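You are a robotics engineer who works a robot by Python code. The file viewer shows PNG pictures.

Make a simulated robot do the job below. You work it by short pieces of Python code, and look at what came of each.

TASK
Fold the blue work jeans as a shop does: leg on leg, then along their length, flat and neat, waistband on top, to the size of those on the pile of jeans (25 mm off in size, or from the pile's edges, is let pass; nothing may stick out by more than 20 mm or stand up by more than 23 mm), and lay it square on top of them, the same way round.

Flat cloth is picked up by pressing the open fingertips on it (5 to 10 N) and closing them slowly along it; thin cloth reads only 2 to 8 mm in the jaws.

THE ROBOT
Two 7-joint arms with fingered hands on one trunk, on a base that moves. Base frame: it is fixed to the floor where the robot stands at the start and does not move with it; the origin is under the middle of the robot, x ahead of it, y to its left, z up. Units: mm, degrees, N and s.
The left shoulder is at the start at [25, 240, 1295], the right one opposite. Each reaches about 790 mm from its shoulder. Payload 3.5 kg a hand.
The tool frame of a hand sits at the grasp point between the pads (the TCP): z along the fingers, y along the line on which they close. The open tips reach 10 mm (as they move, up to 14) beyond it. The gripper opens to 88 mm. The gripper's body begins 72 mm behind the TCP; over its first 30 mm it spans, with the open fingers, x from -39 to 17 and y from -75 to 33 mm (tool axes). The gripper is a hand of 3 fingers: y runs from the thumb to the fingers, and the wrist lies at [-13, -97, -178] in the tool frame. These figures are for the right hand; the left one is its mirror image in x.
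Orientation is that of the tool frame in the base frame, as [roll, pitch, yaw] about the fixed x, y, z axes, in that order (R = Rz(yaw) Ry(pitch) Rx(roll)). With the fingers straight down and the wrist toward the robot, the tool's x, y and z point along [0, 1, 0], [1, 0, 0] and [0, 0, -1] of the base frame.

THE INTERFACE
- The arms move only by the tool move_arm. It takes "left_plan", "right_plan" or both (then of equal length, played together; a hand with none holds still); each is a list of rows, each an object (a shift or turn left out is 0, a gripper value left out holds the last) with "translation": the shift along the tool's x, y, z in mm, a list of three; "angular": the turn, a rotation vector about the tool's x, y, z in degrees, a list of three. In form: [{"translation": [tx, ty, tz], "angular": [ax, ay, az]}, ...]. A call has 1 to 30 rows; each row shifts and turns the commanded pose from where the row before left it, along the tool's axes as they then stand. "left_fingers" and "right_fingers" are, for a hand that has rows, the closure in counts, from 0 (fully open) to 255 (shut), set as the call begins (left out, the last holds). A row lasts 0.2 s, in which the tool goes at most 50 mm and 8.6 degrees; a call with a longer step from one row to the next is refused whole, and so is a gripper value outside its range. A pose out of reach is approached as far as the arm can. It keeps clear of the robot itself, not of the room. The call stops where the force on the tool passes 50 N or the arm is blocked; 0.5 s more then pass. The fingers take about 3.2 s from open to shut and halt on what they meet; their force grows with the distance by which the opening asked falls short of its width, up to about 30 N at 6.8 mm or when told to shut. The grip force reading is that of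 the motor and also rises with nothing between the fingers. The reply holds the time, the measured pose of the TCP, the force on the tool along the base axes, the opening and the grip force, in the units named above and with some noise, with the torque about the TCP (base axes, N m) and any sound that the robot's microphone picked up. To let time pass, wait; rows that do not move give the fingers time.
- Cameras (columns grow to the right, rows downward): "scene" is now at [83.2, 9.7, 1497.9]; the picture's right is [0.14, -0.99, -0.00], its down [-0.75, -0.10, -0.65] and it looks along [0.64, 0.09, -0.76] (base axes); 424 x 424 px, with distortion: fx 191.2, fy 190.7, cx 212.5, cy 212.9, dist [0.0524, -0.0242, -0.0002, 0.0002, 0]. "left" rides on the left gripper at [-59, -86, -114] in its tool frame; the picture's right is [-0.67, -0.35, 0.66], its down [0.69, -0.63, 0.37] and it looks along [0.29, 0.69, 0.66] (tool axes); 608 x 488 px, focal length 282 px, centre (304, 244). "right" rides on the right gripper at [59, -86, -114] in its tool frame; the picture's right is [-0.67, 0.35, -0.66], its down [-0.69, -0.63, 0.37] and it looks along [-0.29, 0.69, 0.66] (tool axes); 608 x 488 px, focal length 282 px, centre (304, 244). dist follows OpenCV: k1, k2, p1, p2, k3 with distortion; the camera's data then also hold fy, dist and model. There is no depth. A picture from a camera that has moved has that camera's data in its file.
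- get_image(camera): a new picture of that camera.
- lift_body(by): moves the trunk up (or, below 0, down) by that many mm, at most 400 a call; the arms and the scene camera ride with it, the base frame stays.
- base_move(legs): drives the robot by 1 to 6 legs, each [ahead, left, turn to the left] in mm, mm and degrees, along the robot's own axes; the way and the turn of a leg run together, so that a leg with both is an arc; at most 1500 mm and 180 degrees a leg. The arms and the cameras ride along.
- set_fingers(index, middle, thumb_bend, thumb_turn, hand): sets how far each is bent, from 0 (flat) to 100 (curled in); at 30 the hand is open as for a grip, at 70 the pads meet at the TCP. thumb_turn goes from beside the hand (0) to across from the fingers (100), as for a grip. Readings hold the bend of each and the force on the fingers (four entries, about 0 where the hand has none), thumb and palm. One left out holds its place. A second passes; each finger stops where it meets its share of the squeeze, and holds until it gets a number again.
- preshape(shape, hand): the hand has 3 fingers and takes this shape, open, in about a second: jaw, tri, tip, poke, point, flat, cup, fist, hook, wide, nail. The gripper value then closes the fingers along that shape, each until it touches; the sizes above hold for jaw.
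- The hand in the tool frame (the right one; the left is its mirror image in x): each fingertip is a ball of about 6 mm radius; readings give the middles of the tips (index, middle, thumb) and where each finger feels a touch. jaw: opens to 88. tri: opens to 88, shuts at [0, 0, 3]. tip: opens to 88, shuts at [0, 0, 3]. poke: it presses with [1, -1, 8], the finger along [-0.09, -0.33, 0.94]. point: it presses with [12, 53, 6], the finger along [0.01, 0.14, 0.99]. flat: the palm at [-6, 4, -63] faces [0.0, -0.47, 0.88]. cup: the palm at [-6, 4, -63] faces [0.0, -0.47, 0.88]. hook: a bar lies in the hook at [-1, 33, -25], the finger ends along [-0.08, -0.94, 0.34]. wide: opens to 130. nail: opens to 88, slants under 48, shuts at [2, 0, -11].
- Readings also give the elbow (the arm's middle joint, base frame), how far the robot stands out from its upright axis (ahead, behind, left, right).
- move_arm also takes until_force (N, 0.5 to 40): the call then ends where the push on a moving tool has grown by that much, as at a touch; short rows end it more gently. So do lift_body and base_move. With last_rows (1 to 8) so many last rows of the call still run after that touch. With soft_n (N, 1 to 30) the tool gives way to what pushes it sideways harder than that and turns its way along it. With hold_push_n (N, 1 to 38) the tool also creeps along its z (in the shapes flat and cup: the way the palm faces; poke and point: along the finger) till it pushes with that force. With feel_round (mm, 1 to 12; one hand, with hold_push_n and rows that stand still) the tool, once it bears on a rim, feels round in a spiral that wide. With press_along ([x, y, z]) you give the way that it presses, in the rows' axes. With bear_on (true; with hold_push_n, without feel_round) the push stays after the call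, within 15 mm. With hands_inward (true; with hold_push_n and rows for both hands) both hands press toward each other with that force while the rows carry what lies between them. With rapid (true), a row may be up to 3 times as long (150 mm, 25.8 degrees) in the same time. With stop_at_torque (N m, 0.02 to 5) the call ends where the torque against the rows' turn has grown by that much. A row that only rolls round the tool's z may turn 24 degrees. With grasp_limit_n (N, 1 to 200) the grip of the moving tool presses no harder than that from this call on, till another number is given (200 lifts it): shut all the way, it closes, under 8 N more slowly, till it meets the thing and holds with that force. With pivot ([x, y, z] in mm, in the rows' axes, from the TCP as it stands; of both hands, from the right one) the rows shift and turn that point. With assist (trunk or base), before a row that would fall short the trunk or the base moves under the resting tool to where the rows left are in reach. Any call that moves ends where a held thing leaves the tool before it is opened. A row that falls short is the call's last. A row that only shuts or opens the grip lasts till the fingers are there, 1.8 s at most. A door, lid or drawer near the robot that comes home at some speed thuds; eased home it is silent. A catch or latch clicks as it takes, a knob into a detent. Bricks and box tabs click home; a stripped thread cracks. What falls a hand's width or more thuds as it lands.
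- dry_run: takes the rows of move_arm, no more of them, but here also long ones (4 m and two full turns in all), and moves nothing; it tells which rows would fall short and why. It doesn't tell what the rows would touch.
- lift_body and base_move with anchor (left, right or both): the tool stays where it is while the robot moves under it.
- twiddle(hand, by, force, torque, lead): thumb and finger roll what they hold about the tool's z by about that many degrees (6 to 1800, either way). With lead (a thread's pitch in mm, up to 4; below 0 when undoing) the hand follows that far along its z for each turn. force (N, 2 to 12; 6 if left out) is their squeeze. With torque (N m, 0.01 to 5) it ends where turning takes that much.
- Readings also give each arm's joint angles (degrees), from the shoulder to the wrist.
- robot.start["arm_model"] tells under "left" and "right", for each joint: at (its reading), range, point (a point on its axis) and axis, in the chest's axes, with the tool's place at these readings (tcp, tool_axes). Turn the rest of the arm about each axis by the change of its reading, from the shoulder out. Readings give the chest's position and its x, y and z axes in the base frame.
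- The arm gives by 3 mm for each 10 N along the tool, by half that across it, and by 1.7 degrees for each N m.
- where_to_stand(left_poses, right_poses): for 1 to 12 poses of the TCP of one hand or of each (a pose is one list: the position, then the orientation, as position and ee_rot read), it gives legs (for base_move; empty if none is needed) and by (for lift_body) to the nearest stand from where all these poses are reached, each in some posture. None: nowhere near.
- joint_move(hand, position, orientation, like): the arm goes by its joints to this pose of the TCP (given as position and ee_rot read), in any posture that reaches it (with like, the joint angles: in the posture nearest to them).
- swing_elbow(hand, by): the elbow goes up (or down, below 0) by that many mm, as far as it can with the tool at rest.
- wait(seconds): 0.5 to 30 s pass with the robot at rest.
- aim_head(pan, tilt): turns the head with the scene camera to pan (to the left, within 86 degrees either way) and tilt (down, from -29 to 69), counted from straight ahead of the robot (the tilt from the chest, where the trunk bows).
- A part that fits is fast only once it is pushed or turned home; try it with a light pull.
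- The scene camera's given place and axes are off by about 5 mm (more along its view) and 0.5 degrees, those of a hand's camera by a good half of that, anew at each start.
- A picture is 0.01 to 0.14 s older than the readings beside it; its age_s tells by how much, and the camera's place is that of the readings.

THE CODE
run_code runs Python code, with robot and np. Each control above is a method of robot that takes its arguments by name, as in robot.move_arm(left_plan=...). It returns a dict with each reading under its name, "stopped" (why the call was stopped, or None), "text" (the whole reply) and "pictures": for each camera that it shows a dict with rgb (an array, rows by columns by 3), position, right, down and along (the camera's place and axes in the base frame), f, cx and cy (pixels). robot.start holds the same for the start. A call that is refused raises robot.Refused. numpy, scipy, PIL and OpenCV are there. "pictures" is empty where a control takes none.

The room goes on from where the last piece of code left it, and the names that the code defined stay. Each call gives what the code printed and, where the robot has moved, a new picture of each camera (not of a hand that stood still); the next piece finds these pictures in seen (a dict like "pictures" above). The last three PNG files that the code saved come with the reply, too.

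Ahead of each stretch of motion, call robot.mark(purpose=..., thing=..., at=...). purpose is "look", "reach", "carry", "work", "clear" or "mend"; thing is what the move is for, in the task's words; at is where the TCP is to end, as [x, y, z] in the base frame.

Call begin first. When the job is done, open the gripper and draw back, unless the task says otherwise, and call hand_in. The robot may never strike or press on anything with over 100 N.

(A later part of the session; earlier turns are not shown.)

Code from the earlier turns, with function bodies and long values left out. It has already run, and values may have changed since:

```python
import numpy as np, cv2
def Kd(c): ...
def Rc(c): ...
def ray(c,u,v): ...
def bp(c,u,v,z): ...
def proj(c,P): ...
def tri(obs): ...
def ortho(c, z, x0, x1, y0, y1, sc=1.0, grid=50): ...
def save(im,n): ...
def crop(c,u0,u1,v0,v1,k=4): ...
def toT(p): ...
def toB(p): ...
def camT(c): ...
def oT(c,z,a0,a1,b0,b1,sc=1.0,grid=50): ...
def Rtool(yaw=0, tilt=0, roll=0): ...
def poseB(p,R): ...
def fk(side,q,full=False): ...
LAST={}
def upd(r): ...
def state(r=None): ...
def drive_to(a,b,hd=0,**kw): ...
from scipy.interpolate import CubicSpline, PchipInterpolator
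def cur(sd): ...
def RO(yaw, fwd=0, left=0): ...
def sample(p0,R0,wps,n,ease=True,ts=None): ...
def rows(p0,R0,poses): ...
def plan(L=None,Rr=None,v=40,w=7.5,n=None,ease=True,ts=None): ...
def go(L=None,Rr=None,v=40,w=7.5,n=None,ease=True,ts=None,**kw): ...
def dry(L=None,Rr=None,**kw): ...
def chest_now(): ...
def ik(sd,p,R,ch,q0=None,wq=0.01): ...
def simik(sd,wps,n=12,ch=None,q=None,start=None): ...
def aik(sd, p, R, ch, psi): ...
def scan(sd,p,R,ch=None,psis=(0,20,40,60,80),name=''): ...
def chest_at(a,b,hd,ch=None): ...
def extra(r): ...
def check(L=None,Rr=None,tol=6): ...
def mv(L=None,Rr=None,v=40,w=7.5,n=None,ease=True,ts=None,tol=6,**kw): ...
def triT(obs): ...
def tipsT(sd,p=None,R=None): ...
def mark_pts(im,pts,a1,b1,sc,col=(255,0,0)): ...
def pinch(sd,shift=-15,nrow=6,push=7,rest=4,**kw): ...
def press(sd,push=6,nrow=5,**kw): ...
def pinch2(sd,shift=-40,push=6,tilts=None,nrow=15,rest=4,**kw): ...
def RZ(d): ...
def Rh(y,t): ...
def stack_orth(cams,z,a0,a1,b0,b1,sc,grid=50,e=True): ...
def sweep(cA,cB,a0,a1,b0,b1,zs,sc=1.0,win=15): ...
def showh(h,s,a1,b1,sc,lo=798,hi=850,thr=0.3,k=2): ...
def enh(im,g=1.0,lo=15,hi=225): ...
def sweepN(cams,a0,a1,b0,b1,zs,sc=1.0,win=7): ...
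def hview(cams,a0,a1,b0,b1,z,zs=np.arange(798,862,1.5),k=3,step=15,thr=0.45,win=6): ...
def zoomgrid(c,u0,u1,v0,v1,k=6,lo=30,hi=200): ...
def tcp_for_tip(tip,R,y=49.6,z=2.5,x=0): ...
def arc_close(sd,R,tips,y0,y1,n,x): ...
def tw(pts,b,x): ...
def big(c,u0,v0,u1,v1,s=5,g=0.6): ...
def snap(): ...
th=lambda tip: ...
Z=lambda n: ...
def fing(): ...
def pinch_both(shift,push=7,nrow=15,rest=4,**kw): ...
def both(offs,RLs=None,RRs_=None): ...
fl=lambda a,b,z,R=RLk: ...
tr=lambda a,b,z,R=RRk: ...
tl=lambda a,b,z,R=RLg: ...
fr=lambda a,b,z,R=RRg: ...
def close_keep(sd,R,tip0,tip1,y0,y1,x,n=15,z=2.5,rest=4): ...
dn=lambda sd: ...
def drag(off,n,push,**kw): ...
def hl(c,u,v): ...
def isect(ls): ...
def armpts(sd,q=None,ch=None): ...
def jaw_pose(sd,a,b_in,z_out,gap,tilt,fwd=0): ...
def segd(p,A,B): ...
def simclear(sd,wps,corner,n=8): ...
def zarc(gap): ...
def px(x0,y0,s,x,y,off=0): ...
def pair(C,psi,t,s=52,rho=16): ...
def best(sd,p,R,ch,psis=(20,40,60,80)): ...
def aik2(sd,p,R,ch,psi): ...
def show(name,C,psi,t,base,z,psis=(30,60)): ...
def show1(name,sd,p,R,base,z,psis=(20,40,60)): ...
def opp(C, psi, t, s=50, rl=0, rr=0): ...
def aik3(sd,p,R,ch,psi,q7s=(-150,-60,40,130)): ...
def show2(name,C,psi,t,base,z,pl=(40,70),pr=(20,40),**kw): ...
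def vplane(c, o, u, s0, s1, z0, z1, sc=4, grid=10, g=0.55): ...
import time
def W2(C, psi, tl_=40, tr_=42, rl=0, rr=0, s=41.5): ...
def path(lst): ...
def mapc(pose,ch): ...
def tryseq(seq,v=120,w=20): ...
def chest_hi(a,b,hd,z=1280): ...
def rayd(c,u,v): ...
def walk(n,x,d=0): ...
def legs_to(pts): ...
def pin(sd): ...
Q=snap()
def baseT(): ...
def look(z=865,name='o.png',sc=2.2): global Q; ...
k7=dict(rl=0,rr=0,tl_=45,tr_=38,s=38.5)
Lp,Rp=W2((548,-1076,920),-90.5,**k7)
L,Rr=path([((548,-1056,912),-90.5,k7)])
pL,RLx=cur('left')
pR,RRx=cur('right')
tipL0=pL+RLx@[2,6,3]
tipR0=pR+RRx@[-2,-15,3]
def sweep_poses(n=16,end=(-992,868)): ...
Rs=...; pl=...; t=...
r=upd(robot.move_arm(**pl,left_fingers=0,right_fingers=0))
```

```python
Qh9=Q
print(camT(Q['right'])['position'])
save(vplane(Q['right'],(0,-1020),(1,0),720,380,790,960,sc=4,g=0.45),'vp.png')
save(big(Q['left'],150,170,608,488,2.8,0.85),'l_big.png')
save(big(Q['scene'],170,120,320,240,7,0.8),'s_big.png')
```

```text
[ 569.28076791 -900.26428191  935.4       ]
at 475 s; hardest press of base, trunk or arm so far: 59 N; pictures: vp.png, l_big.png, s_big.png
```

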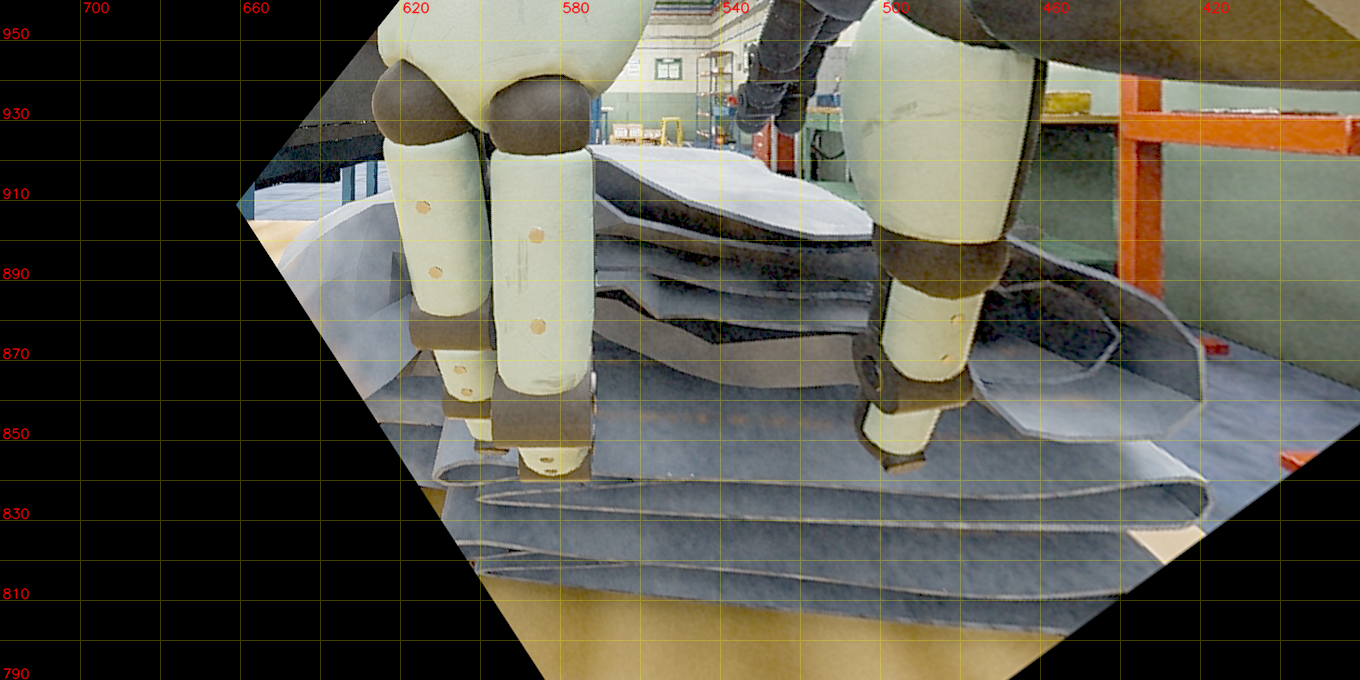

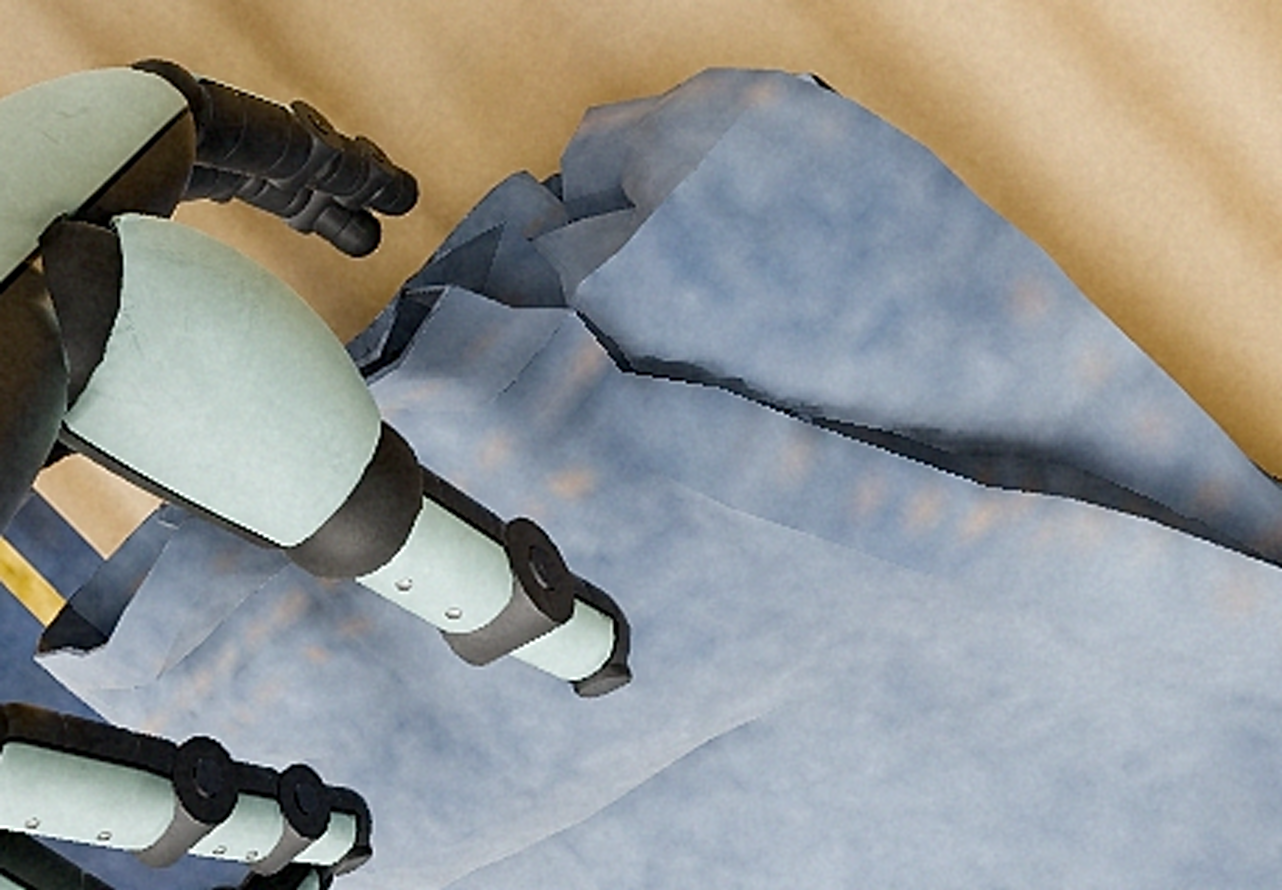

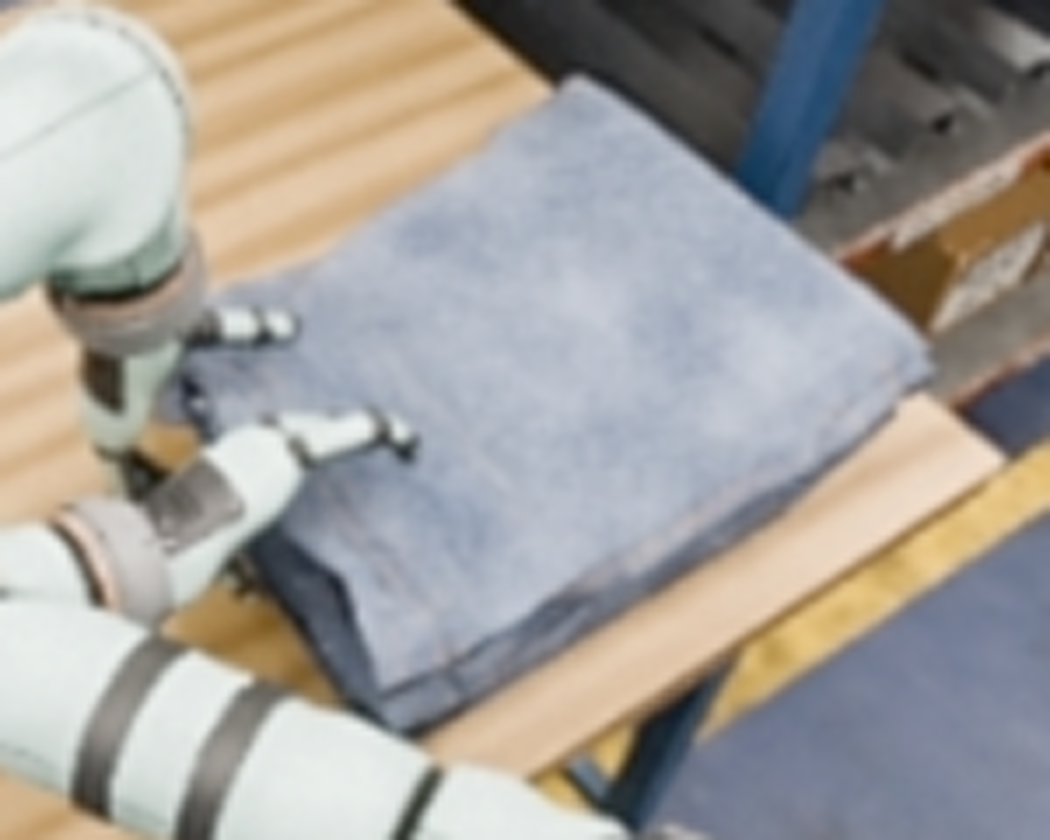

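```python
pL,RLx=cur('left'); pR,RRx=cur('right')
RF=Rtool(0,26)
L=[(pL+[5,35,35],RLx),(np.array([620,-900,1040.]),Rtool(105,-42))]
Rr=[(pR+[-12,5,35],Rtool(-80,36)),(np.array([490,-1050,950.]),Rtool(-45,30)),(np.array([500,-1050,925.]),RF)]
robot.mark(purpose='reach',thing='waistband of the folded blue jeans',at=[float(x) for x in toB(Rr[-1][0])])
dry(L,Rr,ts=None)
simik('right',Rr,4)
```

```text
17 rows: every row is in reach
left fingertips at the last pose, as now bent (base frame): [[770.0, -731.0, 1005.0], [758.0, -737.0, 1004.0], [798.0, -799.0, 1073.0]]
right fingertips at the last pose, as now bent (base frame): [[734.0, -922.0, 945.0], [738.0, -937.0, 944.0], [647.0, -944.0, 902.0]]
right [  496. -1034.   939.] [  44.    0.  -59.   87.   32. -163.  158.] 1.4 [  211. -1036.   990.]
right [  490. -1049.   950.] [  54.   23.  -71.  110.   37. -138.  143.] 1.8 [  193. -1148.  1040.]
right [  492. -1050.   945.] [ 65.  40. -84. 119.  26. -99. 127.] 2.3 [  172. -1216.  1117.]
right [  500. -1050.   925.] [ 72.  50. -94. 115.   7. -54. 112.] 2.4 [  151. -1243.  1168.]
at 475 s; hardest press of base, trunk or arm so far: 59 N; pictures: scene
```

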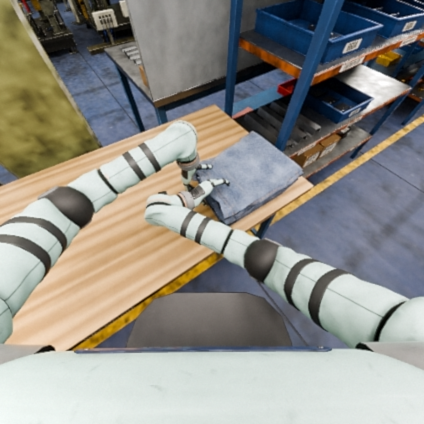

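```python
Rr=[(pR+[-10,6,40],Rtool(-82,37)),(np.array([490,-1048,958.]),Rtool(-45,30)),(np.array([500,-1050,950.]),RF)]
r=mv(L,Rr)
r=upd(robot.preshape(shape='flat',hand='right')); extra(r); state()
p,R=cur('right'); print(np.round(tipsT('right')), np.round((tipsT('right')-p)@R), LAST['right_bend'])
Q=snap(); Qp0=Q
for k in Q: print(k,np.round(camT(Q[k])['position']))
save(oT(Q['left'],885,360,780,-1480,-980,2.2,20),'o.png')
save(big(Q['scene'],150,110,330,260,6,0.8),'s_big.png')
```

```text
left T [ 620.7 -900.8 1039.4] y [-0.19  0.72 -0.67] z [ 0.17 -0.65 -0.74] F [ 0.  -0.9 -0.5] open 80.0 grip 0.2 q [68.1, 52.7, -49.7, 104.0, 122.6, -120.9, -118.6] elb [ 593. -575. 1179.]
right T [  499.8 -1050.4   950.1] y [ 0.9  -0.    0.44] z [ 0.44  0.   -0.9 ] F [-0.9 -0.4  0.5] open 81.0 grip 0.0 q [70.0, 51.8, -87.6, 117.8, 13.7, -54.3, 104.2] elb [  136. -1248.  1167.]
t 480.9 base T [ 119.8 -749.1] -34.3 chest T [ 115.3 -745.2 1216.8] chest z ax [ 0.061 -0.042  0.997] out [550.0, 260.0, 480.0, 470.0] trunk [-292.0, 162.0] stopped None
left T [ 620.5 -900.8 1039.5] y [-0.19  0.72 -0.67] z [ 0.17 -0.65 -0.74] F [ 0.  -0.9 -0.5] open 80.0 grip 0.2 q [68.1, 52.7, -49.7, 104.0, 122.6, -120.9, -118.6] elb [ 593. -575. 1179.]
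right T [  499.6 -1050.    950.2] y [ 0.9  -0.    0.44] z [ 0.44  0.   -0.9 ] F [-0.9 -0.3  0.5] open 0.0 grip 0.0 q [69.9, 51.8, -87.6, 117.8, 13.7, -54.3, 104.2] elb [  136. -1248.  1167.]
t 481.9 base T [ 119.8 -749.1] -34.3 chest T [ 115.2 -745.2 1216.8] chest z ax [ 0.061 -0.042  0.997] out [560.0, 260.0, 480.0, 470.0] trunk [-292.0, 162.0] stopped None
[[  562. -1041.   999.]
 [  571. -1059.  1001.]
 [  521. -1009.  1004.]] [[  9.  77. -17.]
 [ -9.  86. -14.]
 [ 42.  43. -39.]] [2.0, 3.0, 32.0, 9.0]
scene [ 205. -806. 1407.]
left [ 674. -874. 1181.]
right [ 373. -991. 1014.]
at 482 s; hardest press of base, trunk or arm so far: 59 N; pictures: scene, right, left, o.png, s_big.png
```

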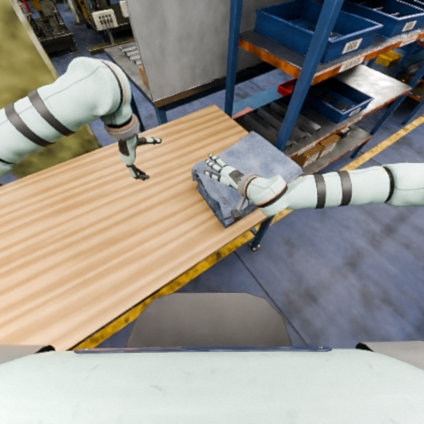

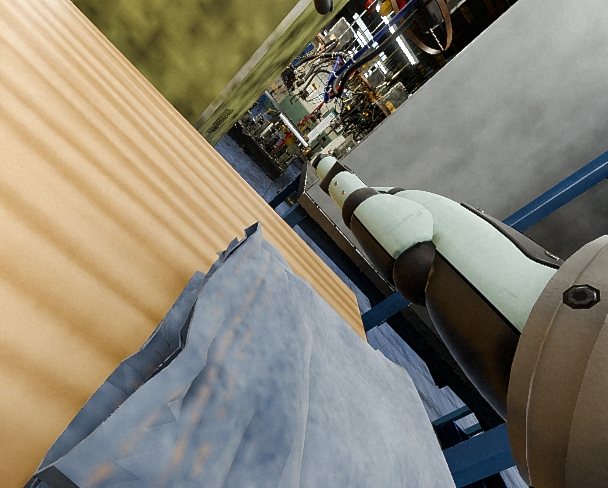

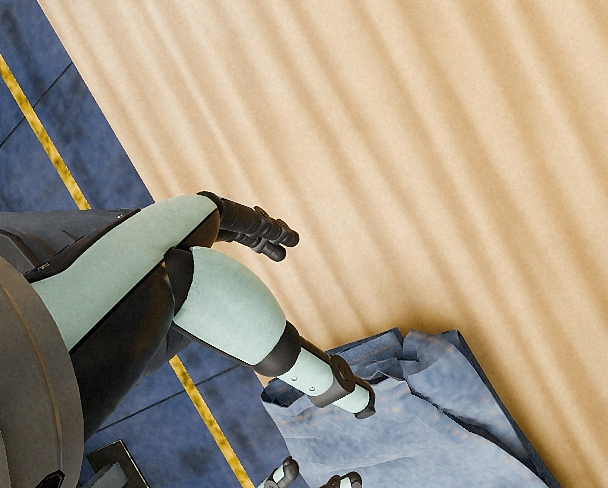

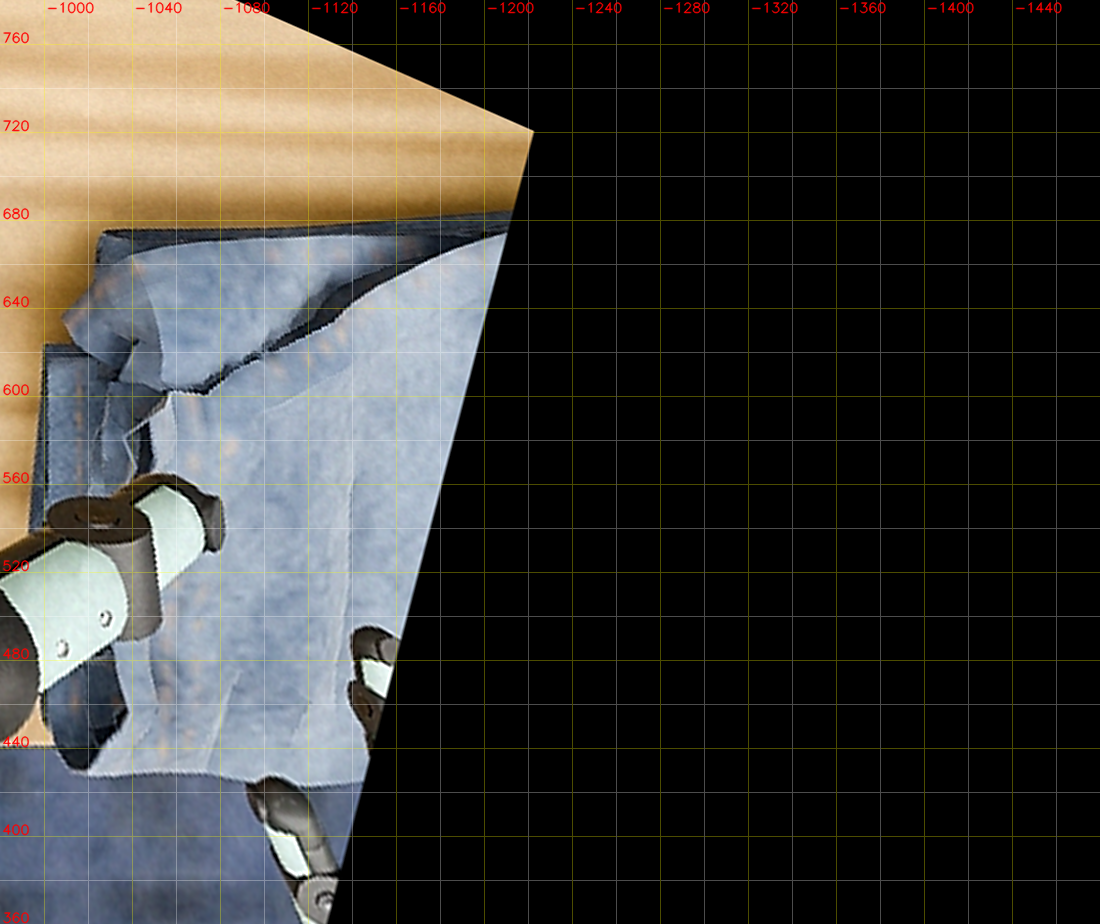

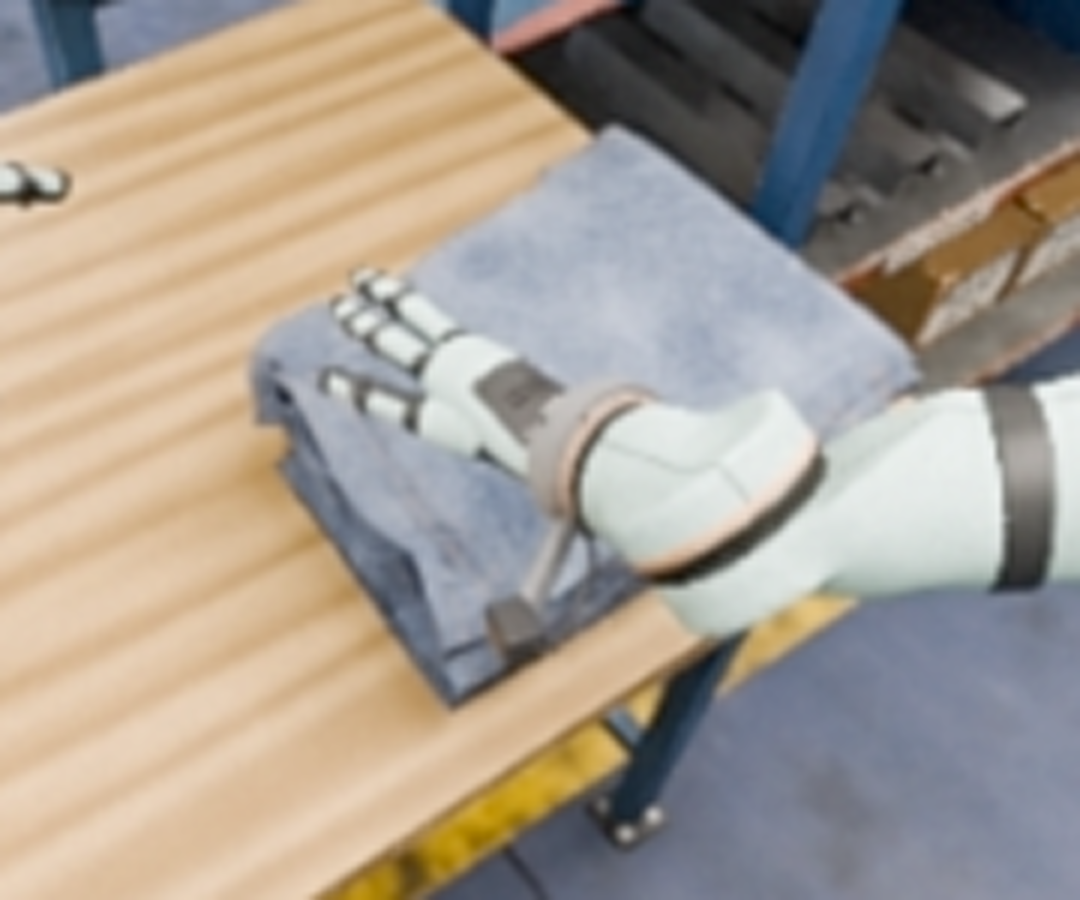

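```python
def pat(a,b,R,z_safe,z_min,force=14,lift=45,via=None,sd='right',step=5):
    wps=(via or [])+[(np.array([a,b,z_safe],float),R)]
    mv(**{('Rr' if sd=='right' else 'L'):wps})
    p,Rn=cur(sd); n=int(np.ceil((p[2]-z_min)/step))
    dn=rows(p,Rn,[(np.array([a,b,p[2]-step*(i+1)]),R) for i in range(n)])
    r=upd(robot.move_arm(**{sd+'_plan':dn},until_force=force)); extra(r); state()
    print('tips',np.round(tipsT(sd)),LAST[sd+'_finger forces'],LAST[sd+'_bend'])
    return r
RF=Rtool(0,29)
robot.mark(purpose='work',thing='waistband of the folded blue jeans',at=[float(x) for x in toB((455,-1046,825))])
r=pat(455,-1046,RF,872,812)
Q=snap(); Qp1=Q
save(oT(Q['left'],875,360,780,-1280,-960,2.2,20),'o.png')
save(big(Q['scene'],150,110,330,260,6,0.8),'s_big.png')
```

```text
left T [ 620.5 -900.  1039.8] y [-0.19  0.72 -0.67] z [ 0.17 -0.65 -0.74] F [-0.7  0.6 -0.7] open 80.0 grip 0.0 q [67.9, 52.7, -49.7, 104.1, 122.5, -120.9, -118.7] elb [ 592. -574. 1180.]
right T [  454.4 -1046.6   871.9] y [0.88 0.01 0.48] z [ 0.48  0.   -0.88] F [-0.6 -0.3 -0.3] open 0.0 grip 0.1 q [53.9, 51.1, -88.0, 115.7, -9.4, -52.5, 109.7] elb [   93. -1241.  1101.]
t 483.3 base T [ 119.8 -749.1] -34.3 chest T [ 114.9 -745.1 1217.6] chest z ax [ 0.061 -0.041  0.997] out [550.0, 260.0, 480.0, 490.0] trunk [-292.0, 162.0] stopped None
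left T [ 619.8 -899.5 1040.1] y [-0.19  0.72 -0.67] z [ 0.17 -0.65 -0.74] F [-1.  1.  1.] open 80.0 grip 0.0 q [68.0, 52.7, -49.7, 104.0, 122.5, -120.9, -118.7] elb [ 593. -575. 1179.]
right T [  455.6 -1045.1   816. ] y [0.87 0.   0.49] z [ 0.49 -0.   -0.87] F [-0.5  1.   9.2] open 80.6 grip 0.0 q [48.2, 45.6, -88.5, 105.3, -21.0, -48.5, 114.6] elb [   93. -1221.  1065.]
t 486.2 base T [ 119.8 -749.1] -34.3 chest T [ 113.8 -744.2 1217.3] chest z ax [ 0.06  -0.04   0.997] out [550.0, 260.0, 480.0, 470.0] trunk [-292.0, 162.0] stopped None
tips [[  515. -1035.   879.]
 [  525. -1054.   879.]
 [  477. -1011.   874.]] [0.0, 0.0, 0.0, 0.0, 0.0, 0.0] [0.0, 0.0, 70.0, 0.0]
at 486 s; hardest press of base, trunk or arm so far: 59 N; pictures: scene, right, o.png, s_big.png
```

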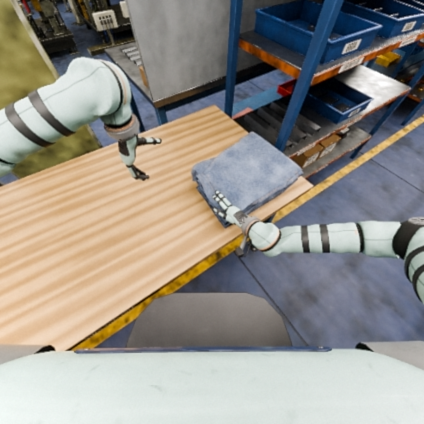

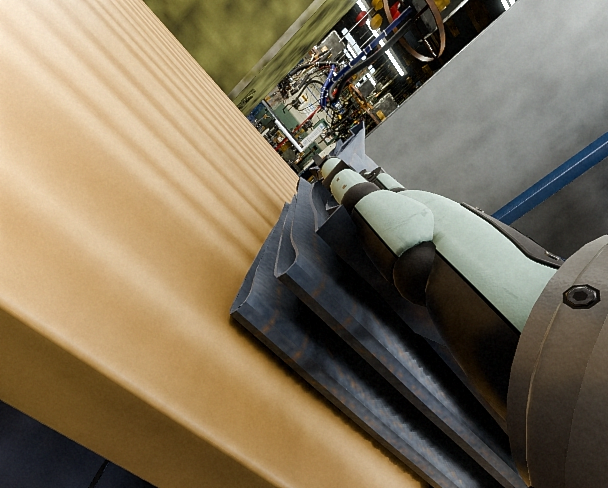

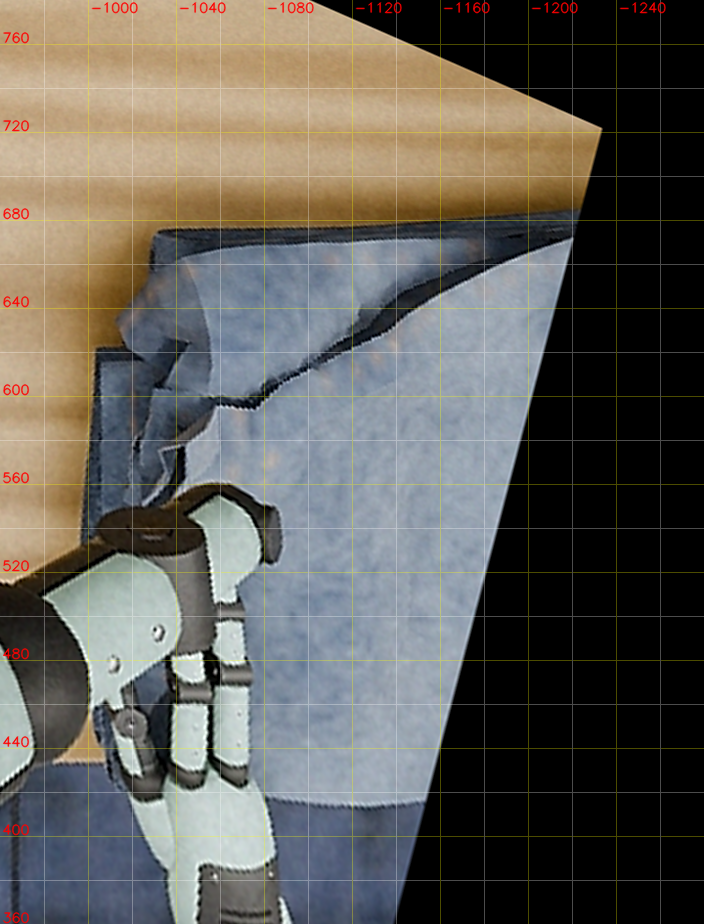

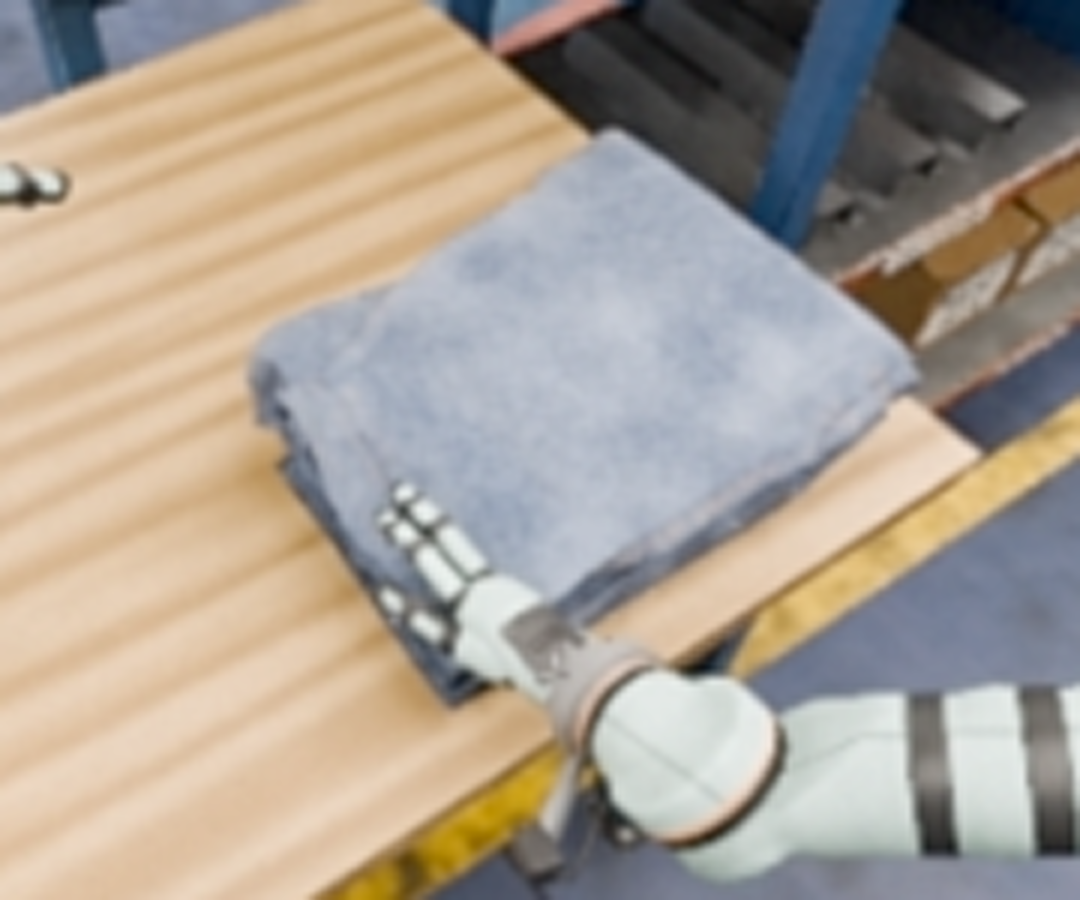

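```python
RF2=Rtool(0,26)
robot.mark(purpose='work',thing='waistband of the folded blue jeans',at=[float(x) for x in toB((535,-1046,825))])
mv(None,[(np.array([456,-1046,850.]),RF),(np.array([490,-1046,888.]),RF2),(np.array([535,-1046,886.]),RF2)])
Q=snap(); Qp2=Q
save(big(Q['right'],150,100,520,488,3,0.7),'r_big.png')
save(oT(Q['left'],880,360,780,-1280,-960,2.2,20),'o.png')
save(big(Q['scene'],150,110,330,260,6,0.8),'s_big.png')
```

```text
left T [ 620.3 -899.9 1039.9] y [-0.19  0.72 -0.67] z [ 0.17 -0.65 -0.74] F [-0.7 -1.3  0.6] open 80.0 grip 0.0 q [68.0, 52.9, -49.7, 104.2, 122.6, -120.9, -118.5] elb [ 593. -574. 1180.]
right T [  536.5 -1047.6   880.7] y [ 0.9  -0.    0.43] z [ 0.43  0.   -0.9 ] F [-1.  -1.2 -1.1] open 0.0 grip 0.1 q [64.9, 41.4, -88.8, 101.1, 3.9, -46.7, 105.1] elb [  164. -1221.  1120.]
t 488.5 base T [ 119.8 -749.1] -34.3 chest T [ 115.3 -745.3 1217. ] chest z ax [ 0.061 -0.042  0.997] out [590.0, 260.0, 480.0, 430.0] trunk [-292.0, 162.0] stopped None
at 489 s; hardest press of base, trunk or arm so far: 59 N; pictures: scene, right, r_big.png, o.png, s_big.png
```

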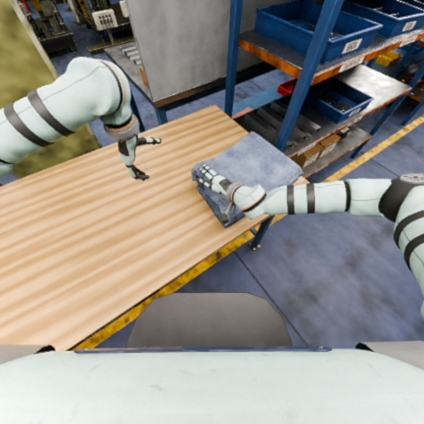

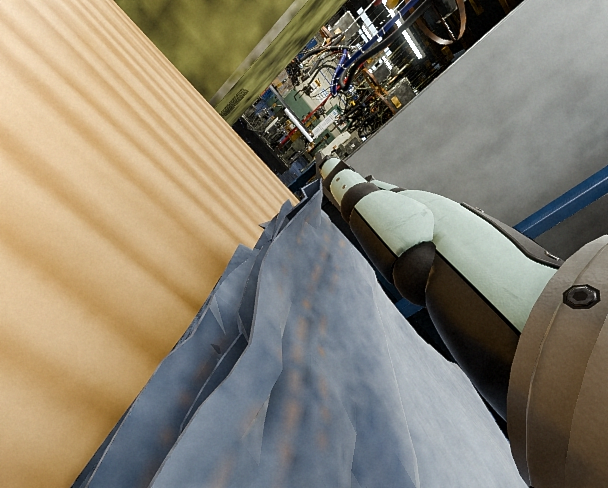

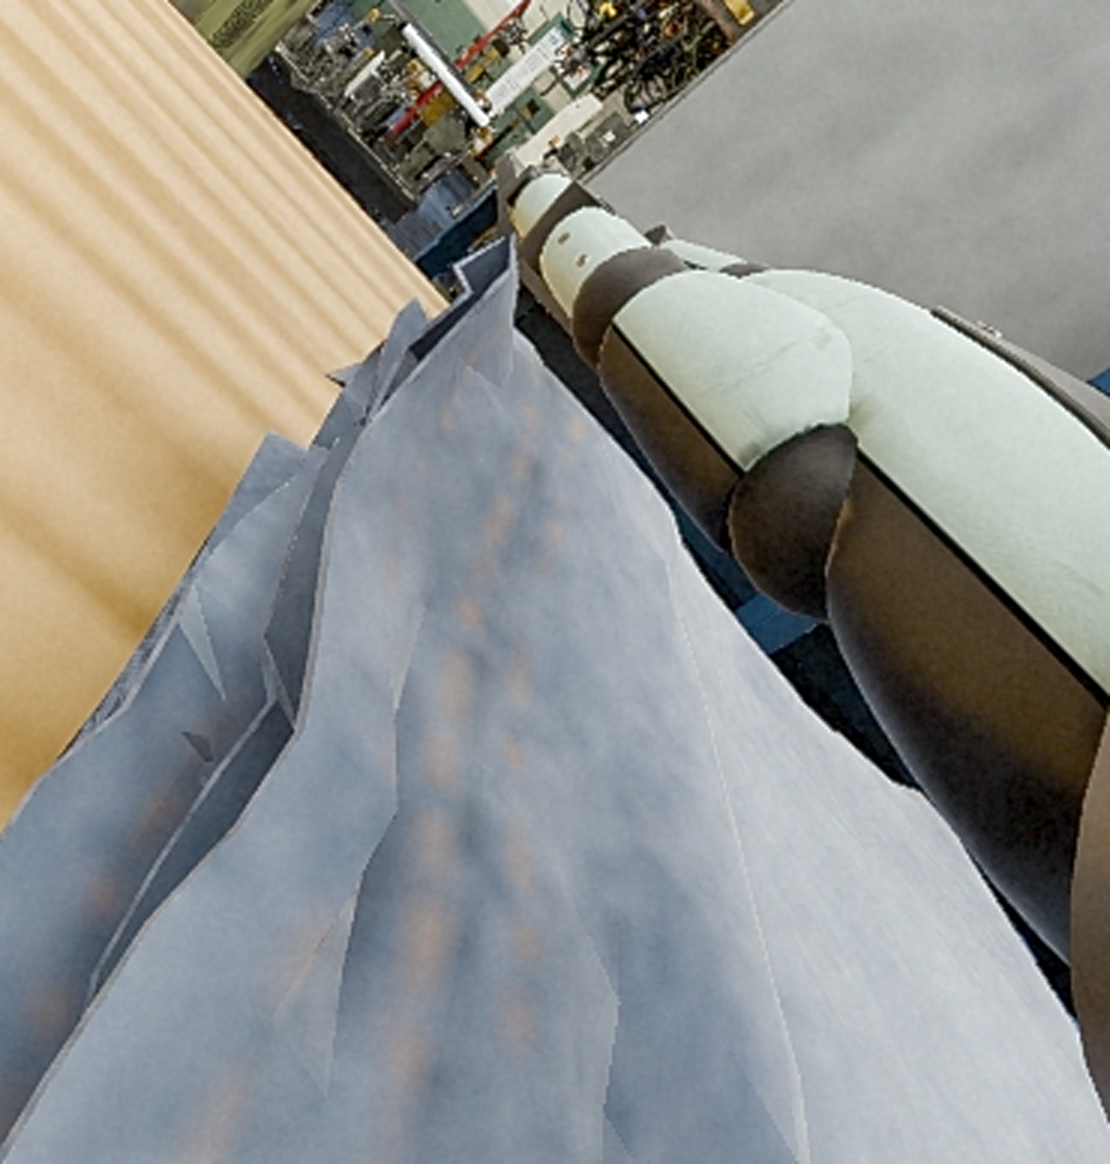

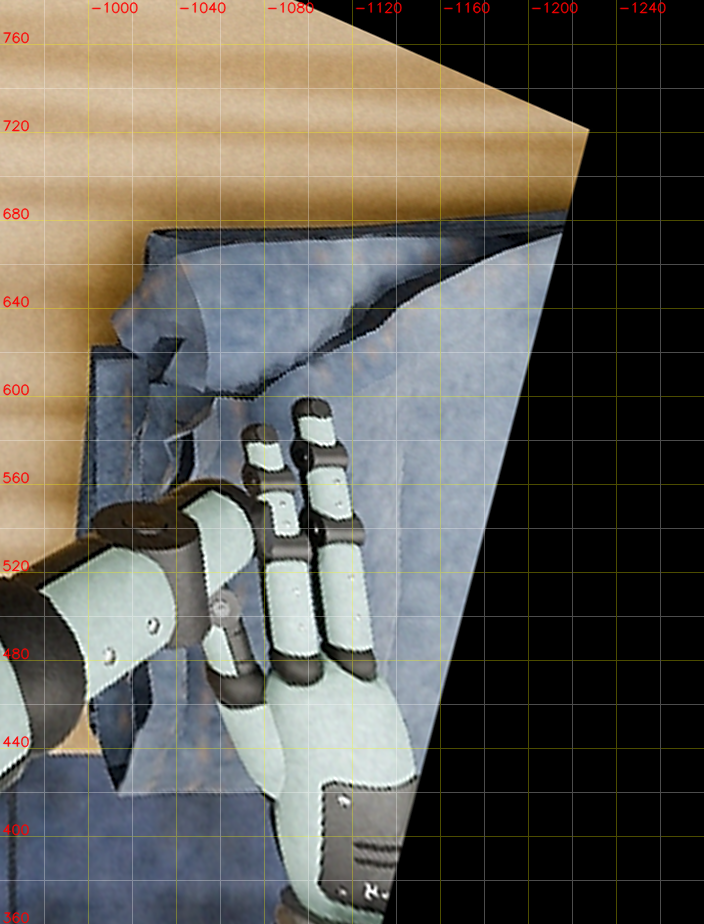

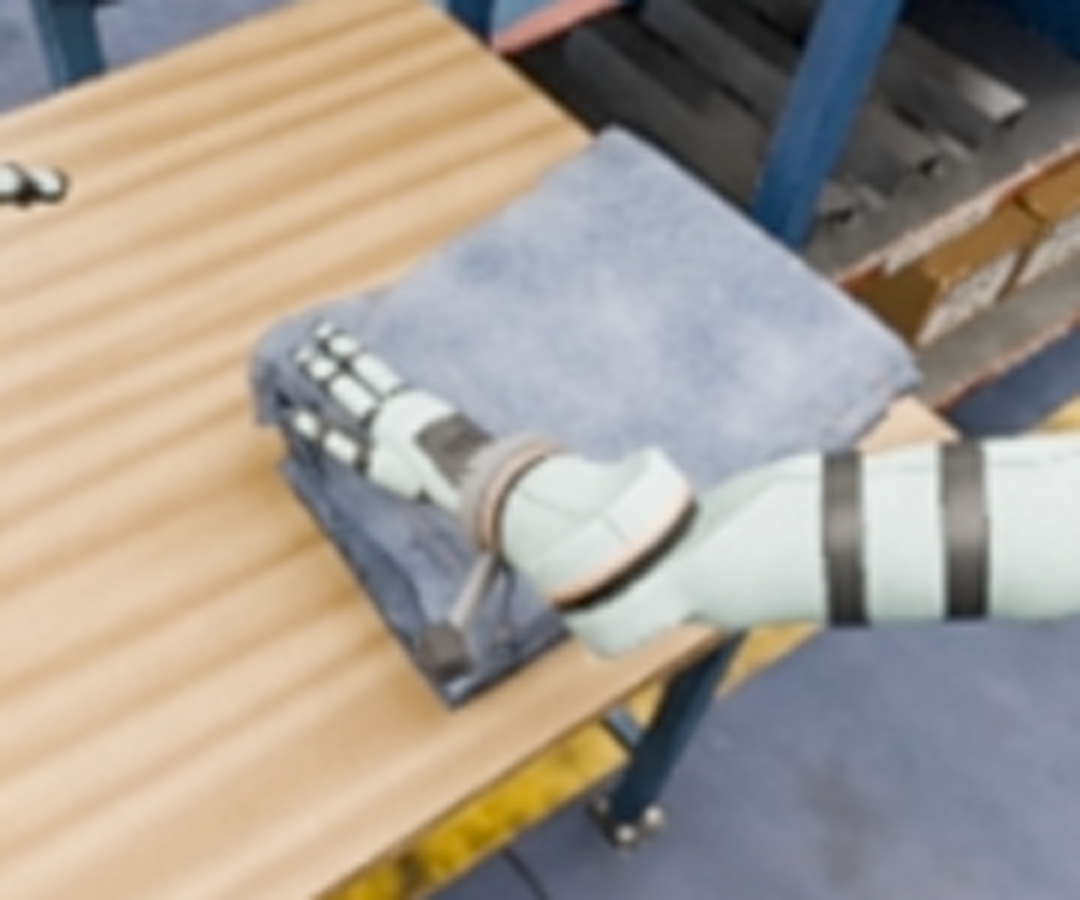

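```python
def slant(p0,p1,R,force=12,step=5,sd='right'):
    p,Rn=cur(sd); p0=np.array(p0,float); p1=np.array(p1,float); n=int(np.ceil(np.linalg.norm(p1-p0)/step))
    poses=sample(p,Rn,[(p0,R)],max(1,int(np.ceil(np.linalg.norm(p0-p)/step))),False)+[(p0+(p1-p0)*(i+1)/n,R) for i in range(n)]
    r=upd(robot.move_arm(**{sd+'_plan':rows(p,Rn,poses)},until_force=force)); extra(r); state()
    print('tips',np.round(tipsT(sd)),LAST[sd+'_finger forces'],LAST[sd+'_bend'])
    return r
r=slant((537,-1056,872),(537,-1041,817),RF2,force=14)
Q=snap(); Qp3=Q
save(big(Q['right'],100,100,520,488,2.8,0.7),'r_big.png')
save(oT(Q['left'],875,360,780,-1280,-960,2.2,20),'o.png')
```

```text
left T [ 619.9 -899.5 1040.1] y [-0.19  0.72 -0.67] z [ 0.17 -0.65 -0.74] F [-0.6 -1.3  0.5] open 80.0 grip 0.0 q [68.1, 52.8, -49.7, 104.1, 122.7, -120.9, -118.6] elb [ 593. -575. 1179.]
right T [  536.9 -1041.1   822.1] y [ 0.89 -0.    0.45] z [ 0.45  0.   -0.89] F [ 0.2 -1.7 10.4] open 80.6 grip 0.1 q [57.7, 35.5, -88.5, 91.2, -9.0, -42.7, 109.1] elb [  162. -1199.  1075.]
t 494.2 base T [ 119.8 -749.1] -34.3 chest T [ 114.2 -744.6 1216.5] chest z ax [ 0.061 -0.041  0.997] out [580.0, 260.0, 480.0, 420.0] trunk [-292.0, 162.0] stopped None
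tips [[  600. -1031.   878.]
 [  610. -1050.   880.]
 [  561. -1008.   879.]] [0.1, 0.0, 0.0, 0.0, 0.0, 0.1] [0.0, 0.0, 70.0, 0.0]
at 494 s; hardest press of base, trunk or arm so far: 59 N; pictures: scene, right, r_big.png, o.png
```

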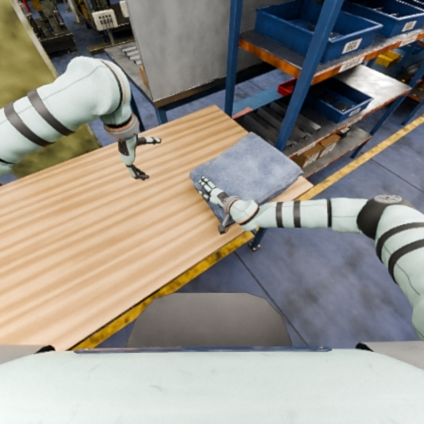

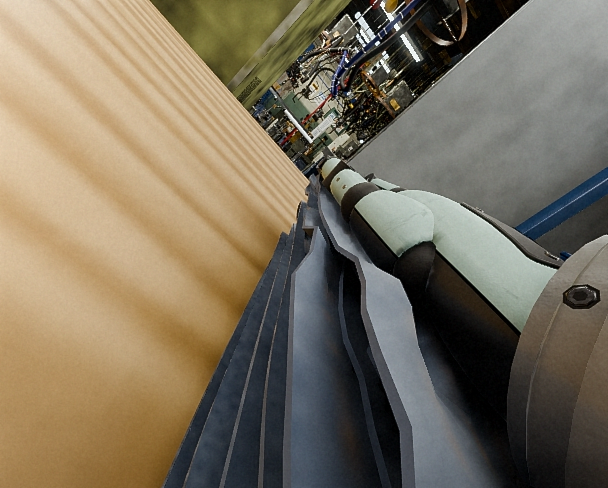

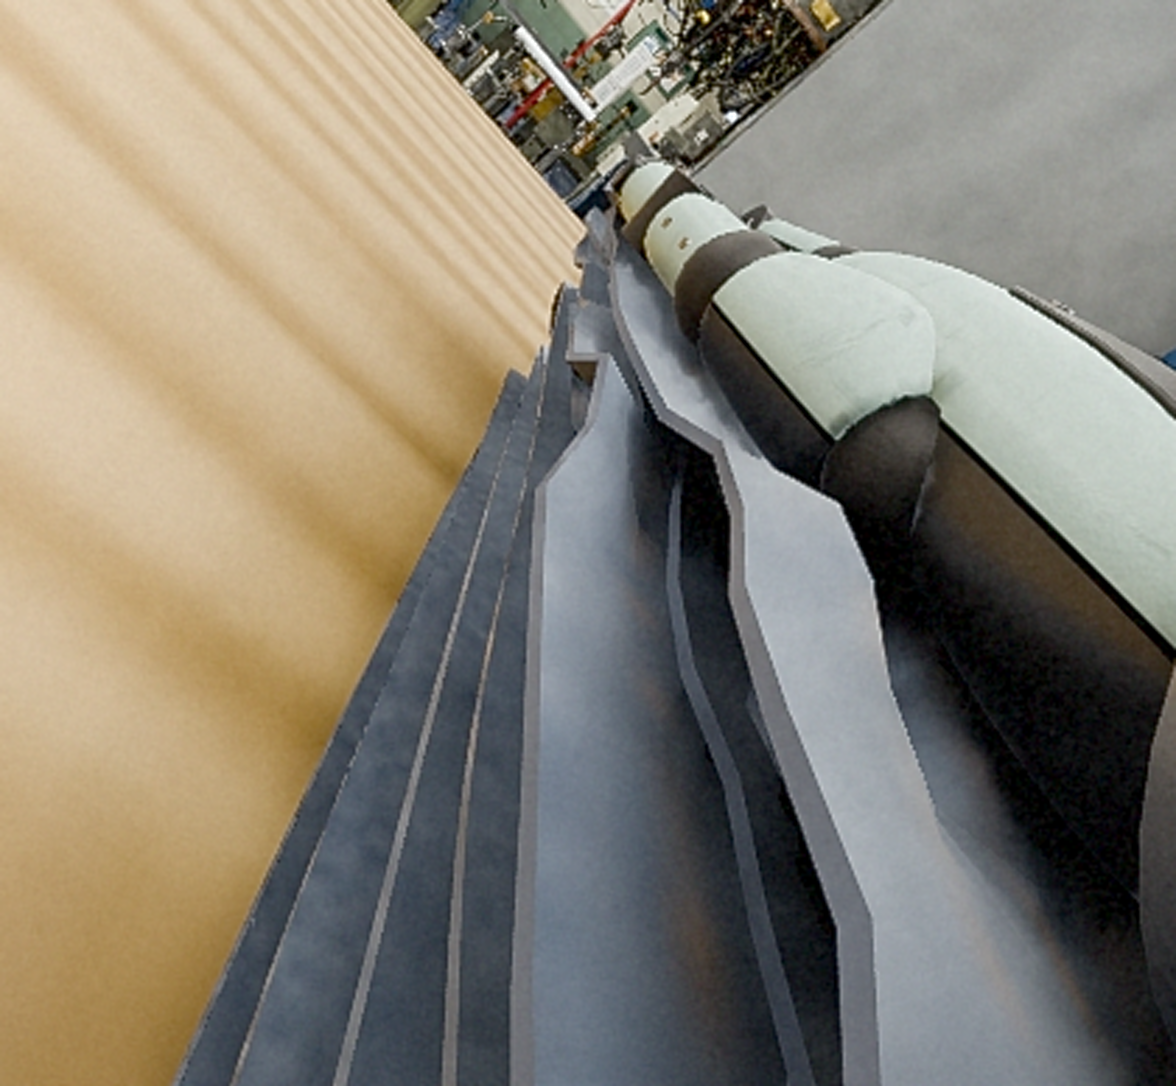

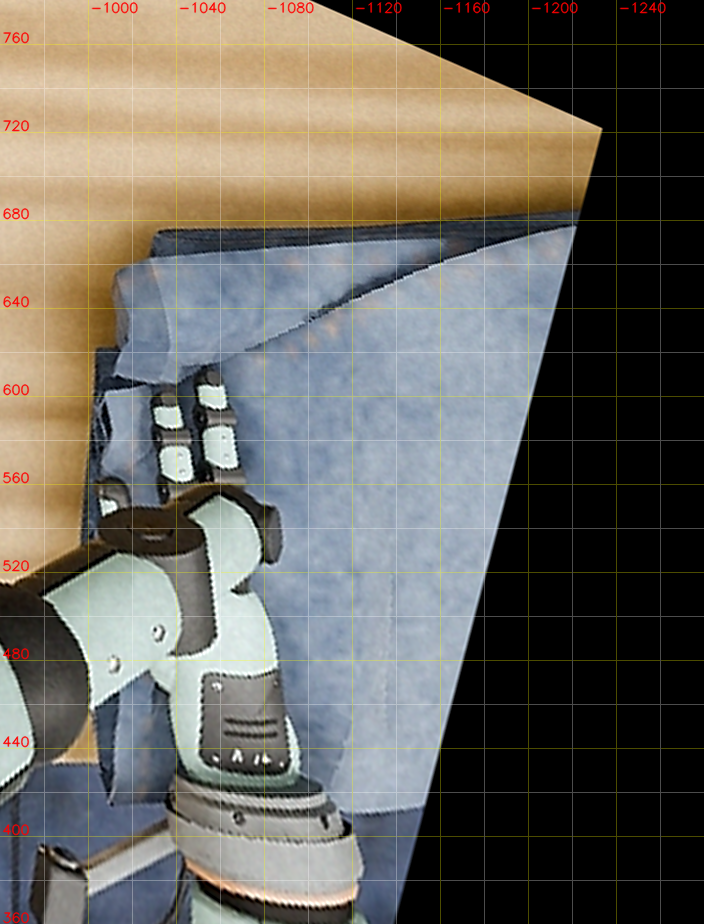

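```python
RF3=Rtool(0,22)
robot.mark(purpose='work',thing='far corner of the folded blue jeans',at=[float(x) for x in toB((595,-1045,825))])
mv(None,[(np.array([538,-1041,850.]),RF2),(np.array([560,-1043,884.]),RF3),(np.array([592,-1045,884.]),RF3)])
time.sleep(1)
Q=snap(); Qp4=Q; print(np.round(camT(Q['right'])['position']))
save(big(Q['right'],100,100,520,488,2.8,0.7),'r_big.png')
save(oT(Q['left'],880,360,780,-1280,-960,2.2,20),'o.png')
save(big(Q['scene'],150,110,330,260,6,0.8),'s_big.png')
```

```text
left T [ 620.  -899.8 1040.1] y [-0.19  0.72 -0.67] z [ 0.17 -0.65 -0.74] F [-0.4 -0.4 -0.2] open 80.0 grip 0.1 q [68.1, 52.9, -49.7, 104.4, 122.7, -120.9, -118.4] elb [ 593. -574. 1180.]
right T [  592.8 -1045.4   879.1] y [0.93 0.   0.36] z [ 0.36 -0.01 -0.93] F [-0.2 -0.1 -0.6] open 80.6 grip 0.0 q [73.8, 32.6, -92.9, 86.5, 15.6, -40.0, 99.9] elb [  218. -1193.  1142.]
t 495.7 base T [ 119.8 -749.1] -34.3 chest T [ 115.4 -745.4 1216.7] chest z ax [ 0.062 -0.042  0.997] out [640.0, 260.0, 480.0, 380.0] trunk [-292.0, 162.0] stopped None
[ 472. -986.  953.]
at 497 s; hardest press of base, trunk or arm so far: 59 N; pictures: scene, right, r_big.png, o.png, s_big.png
```

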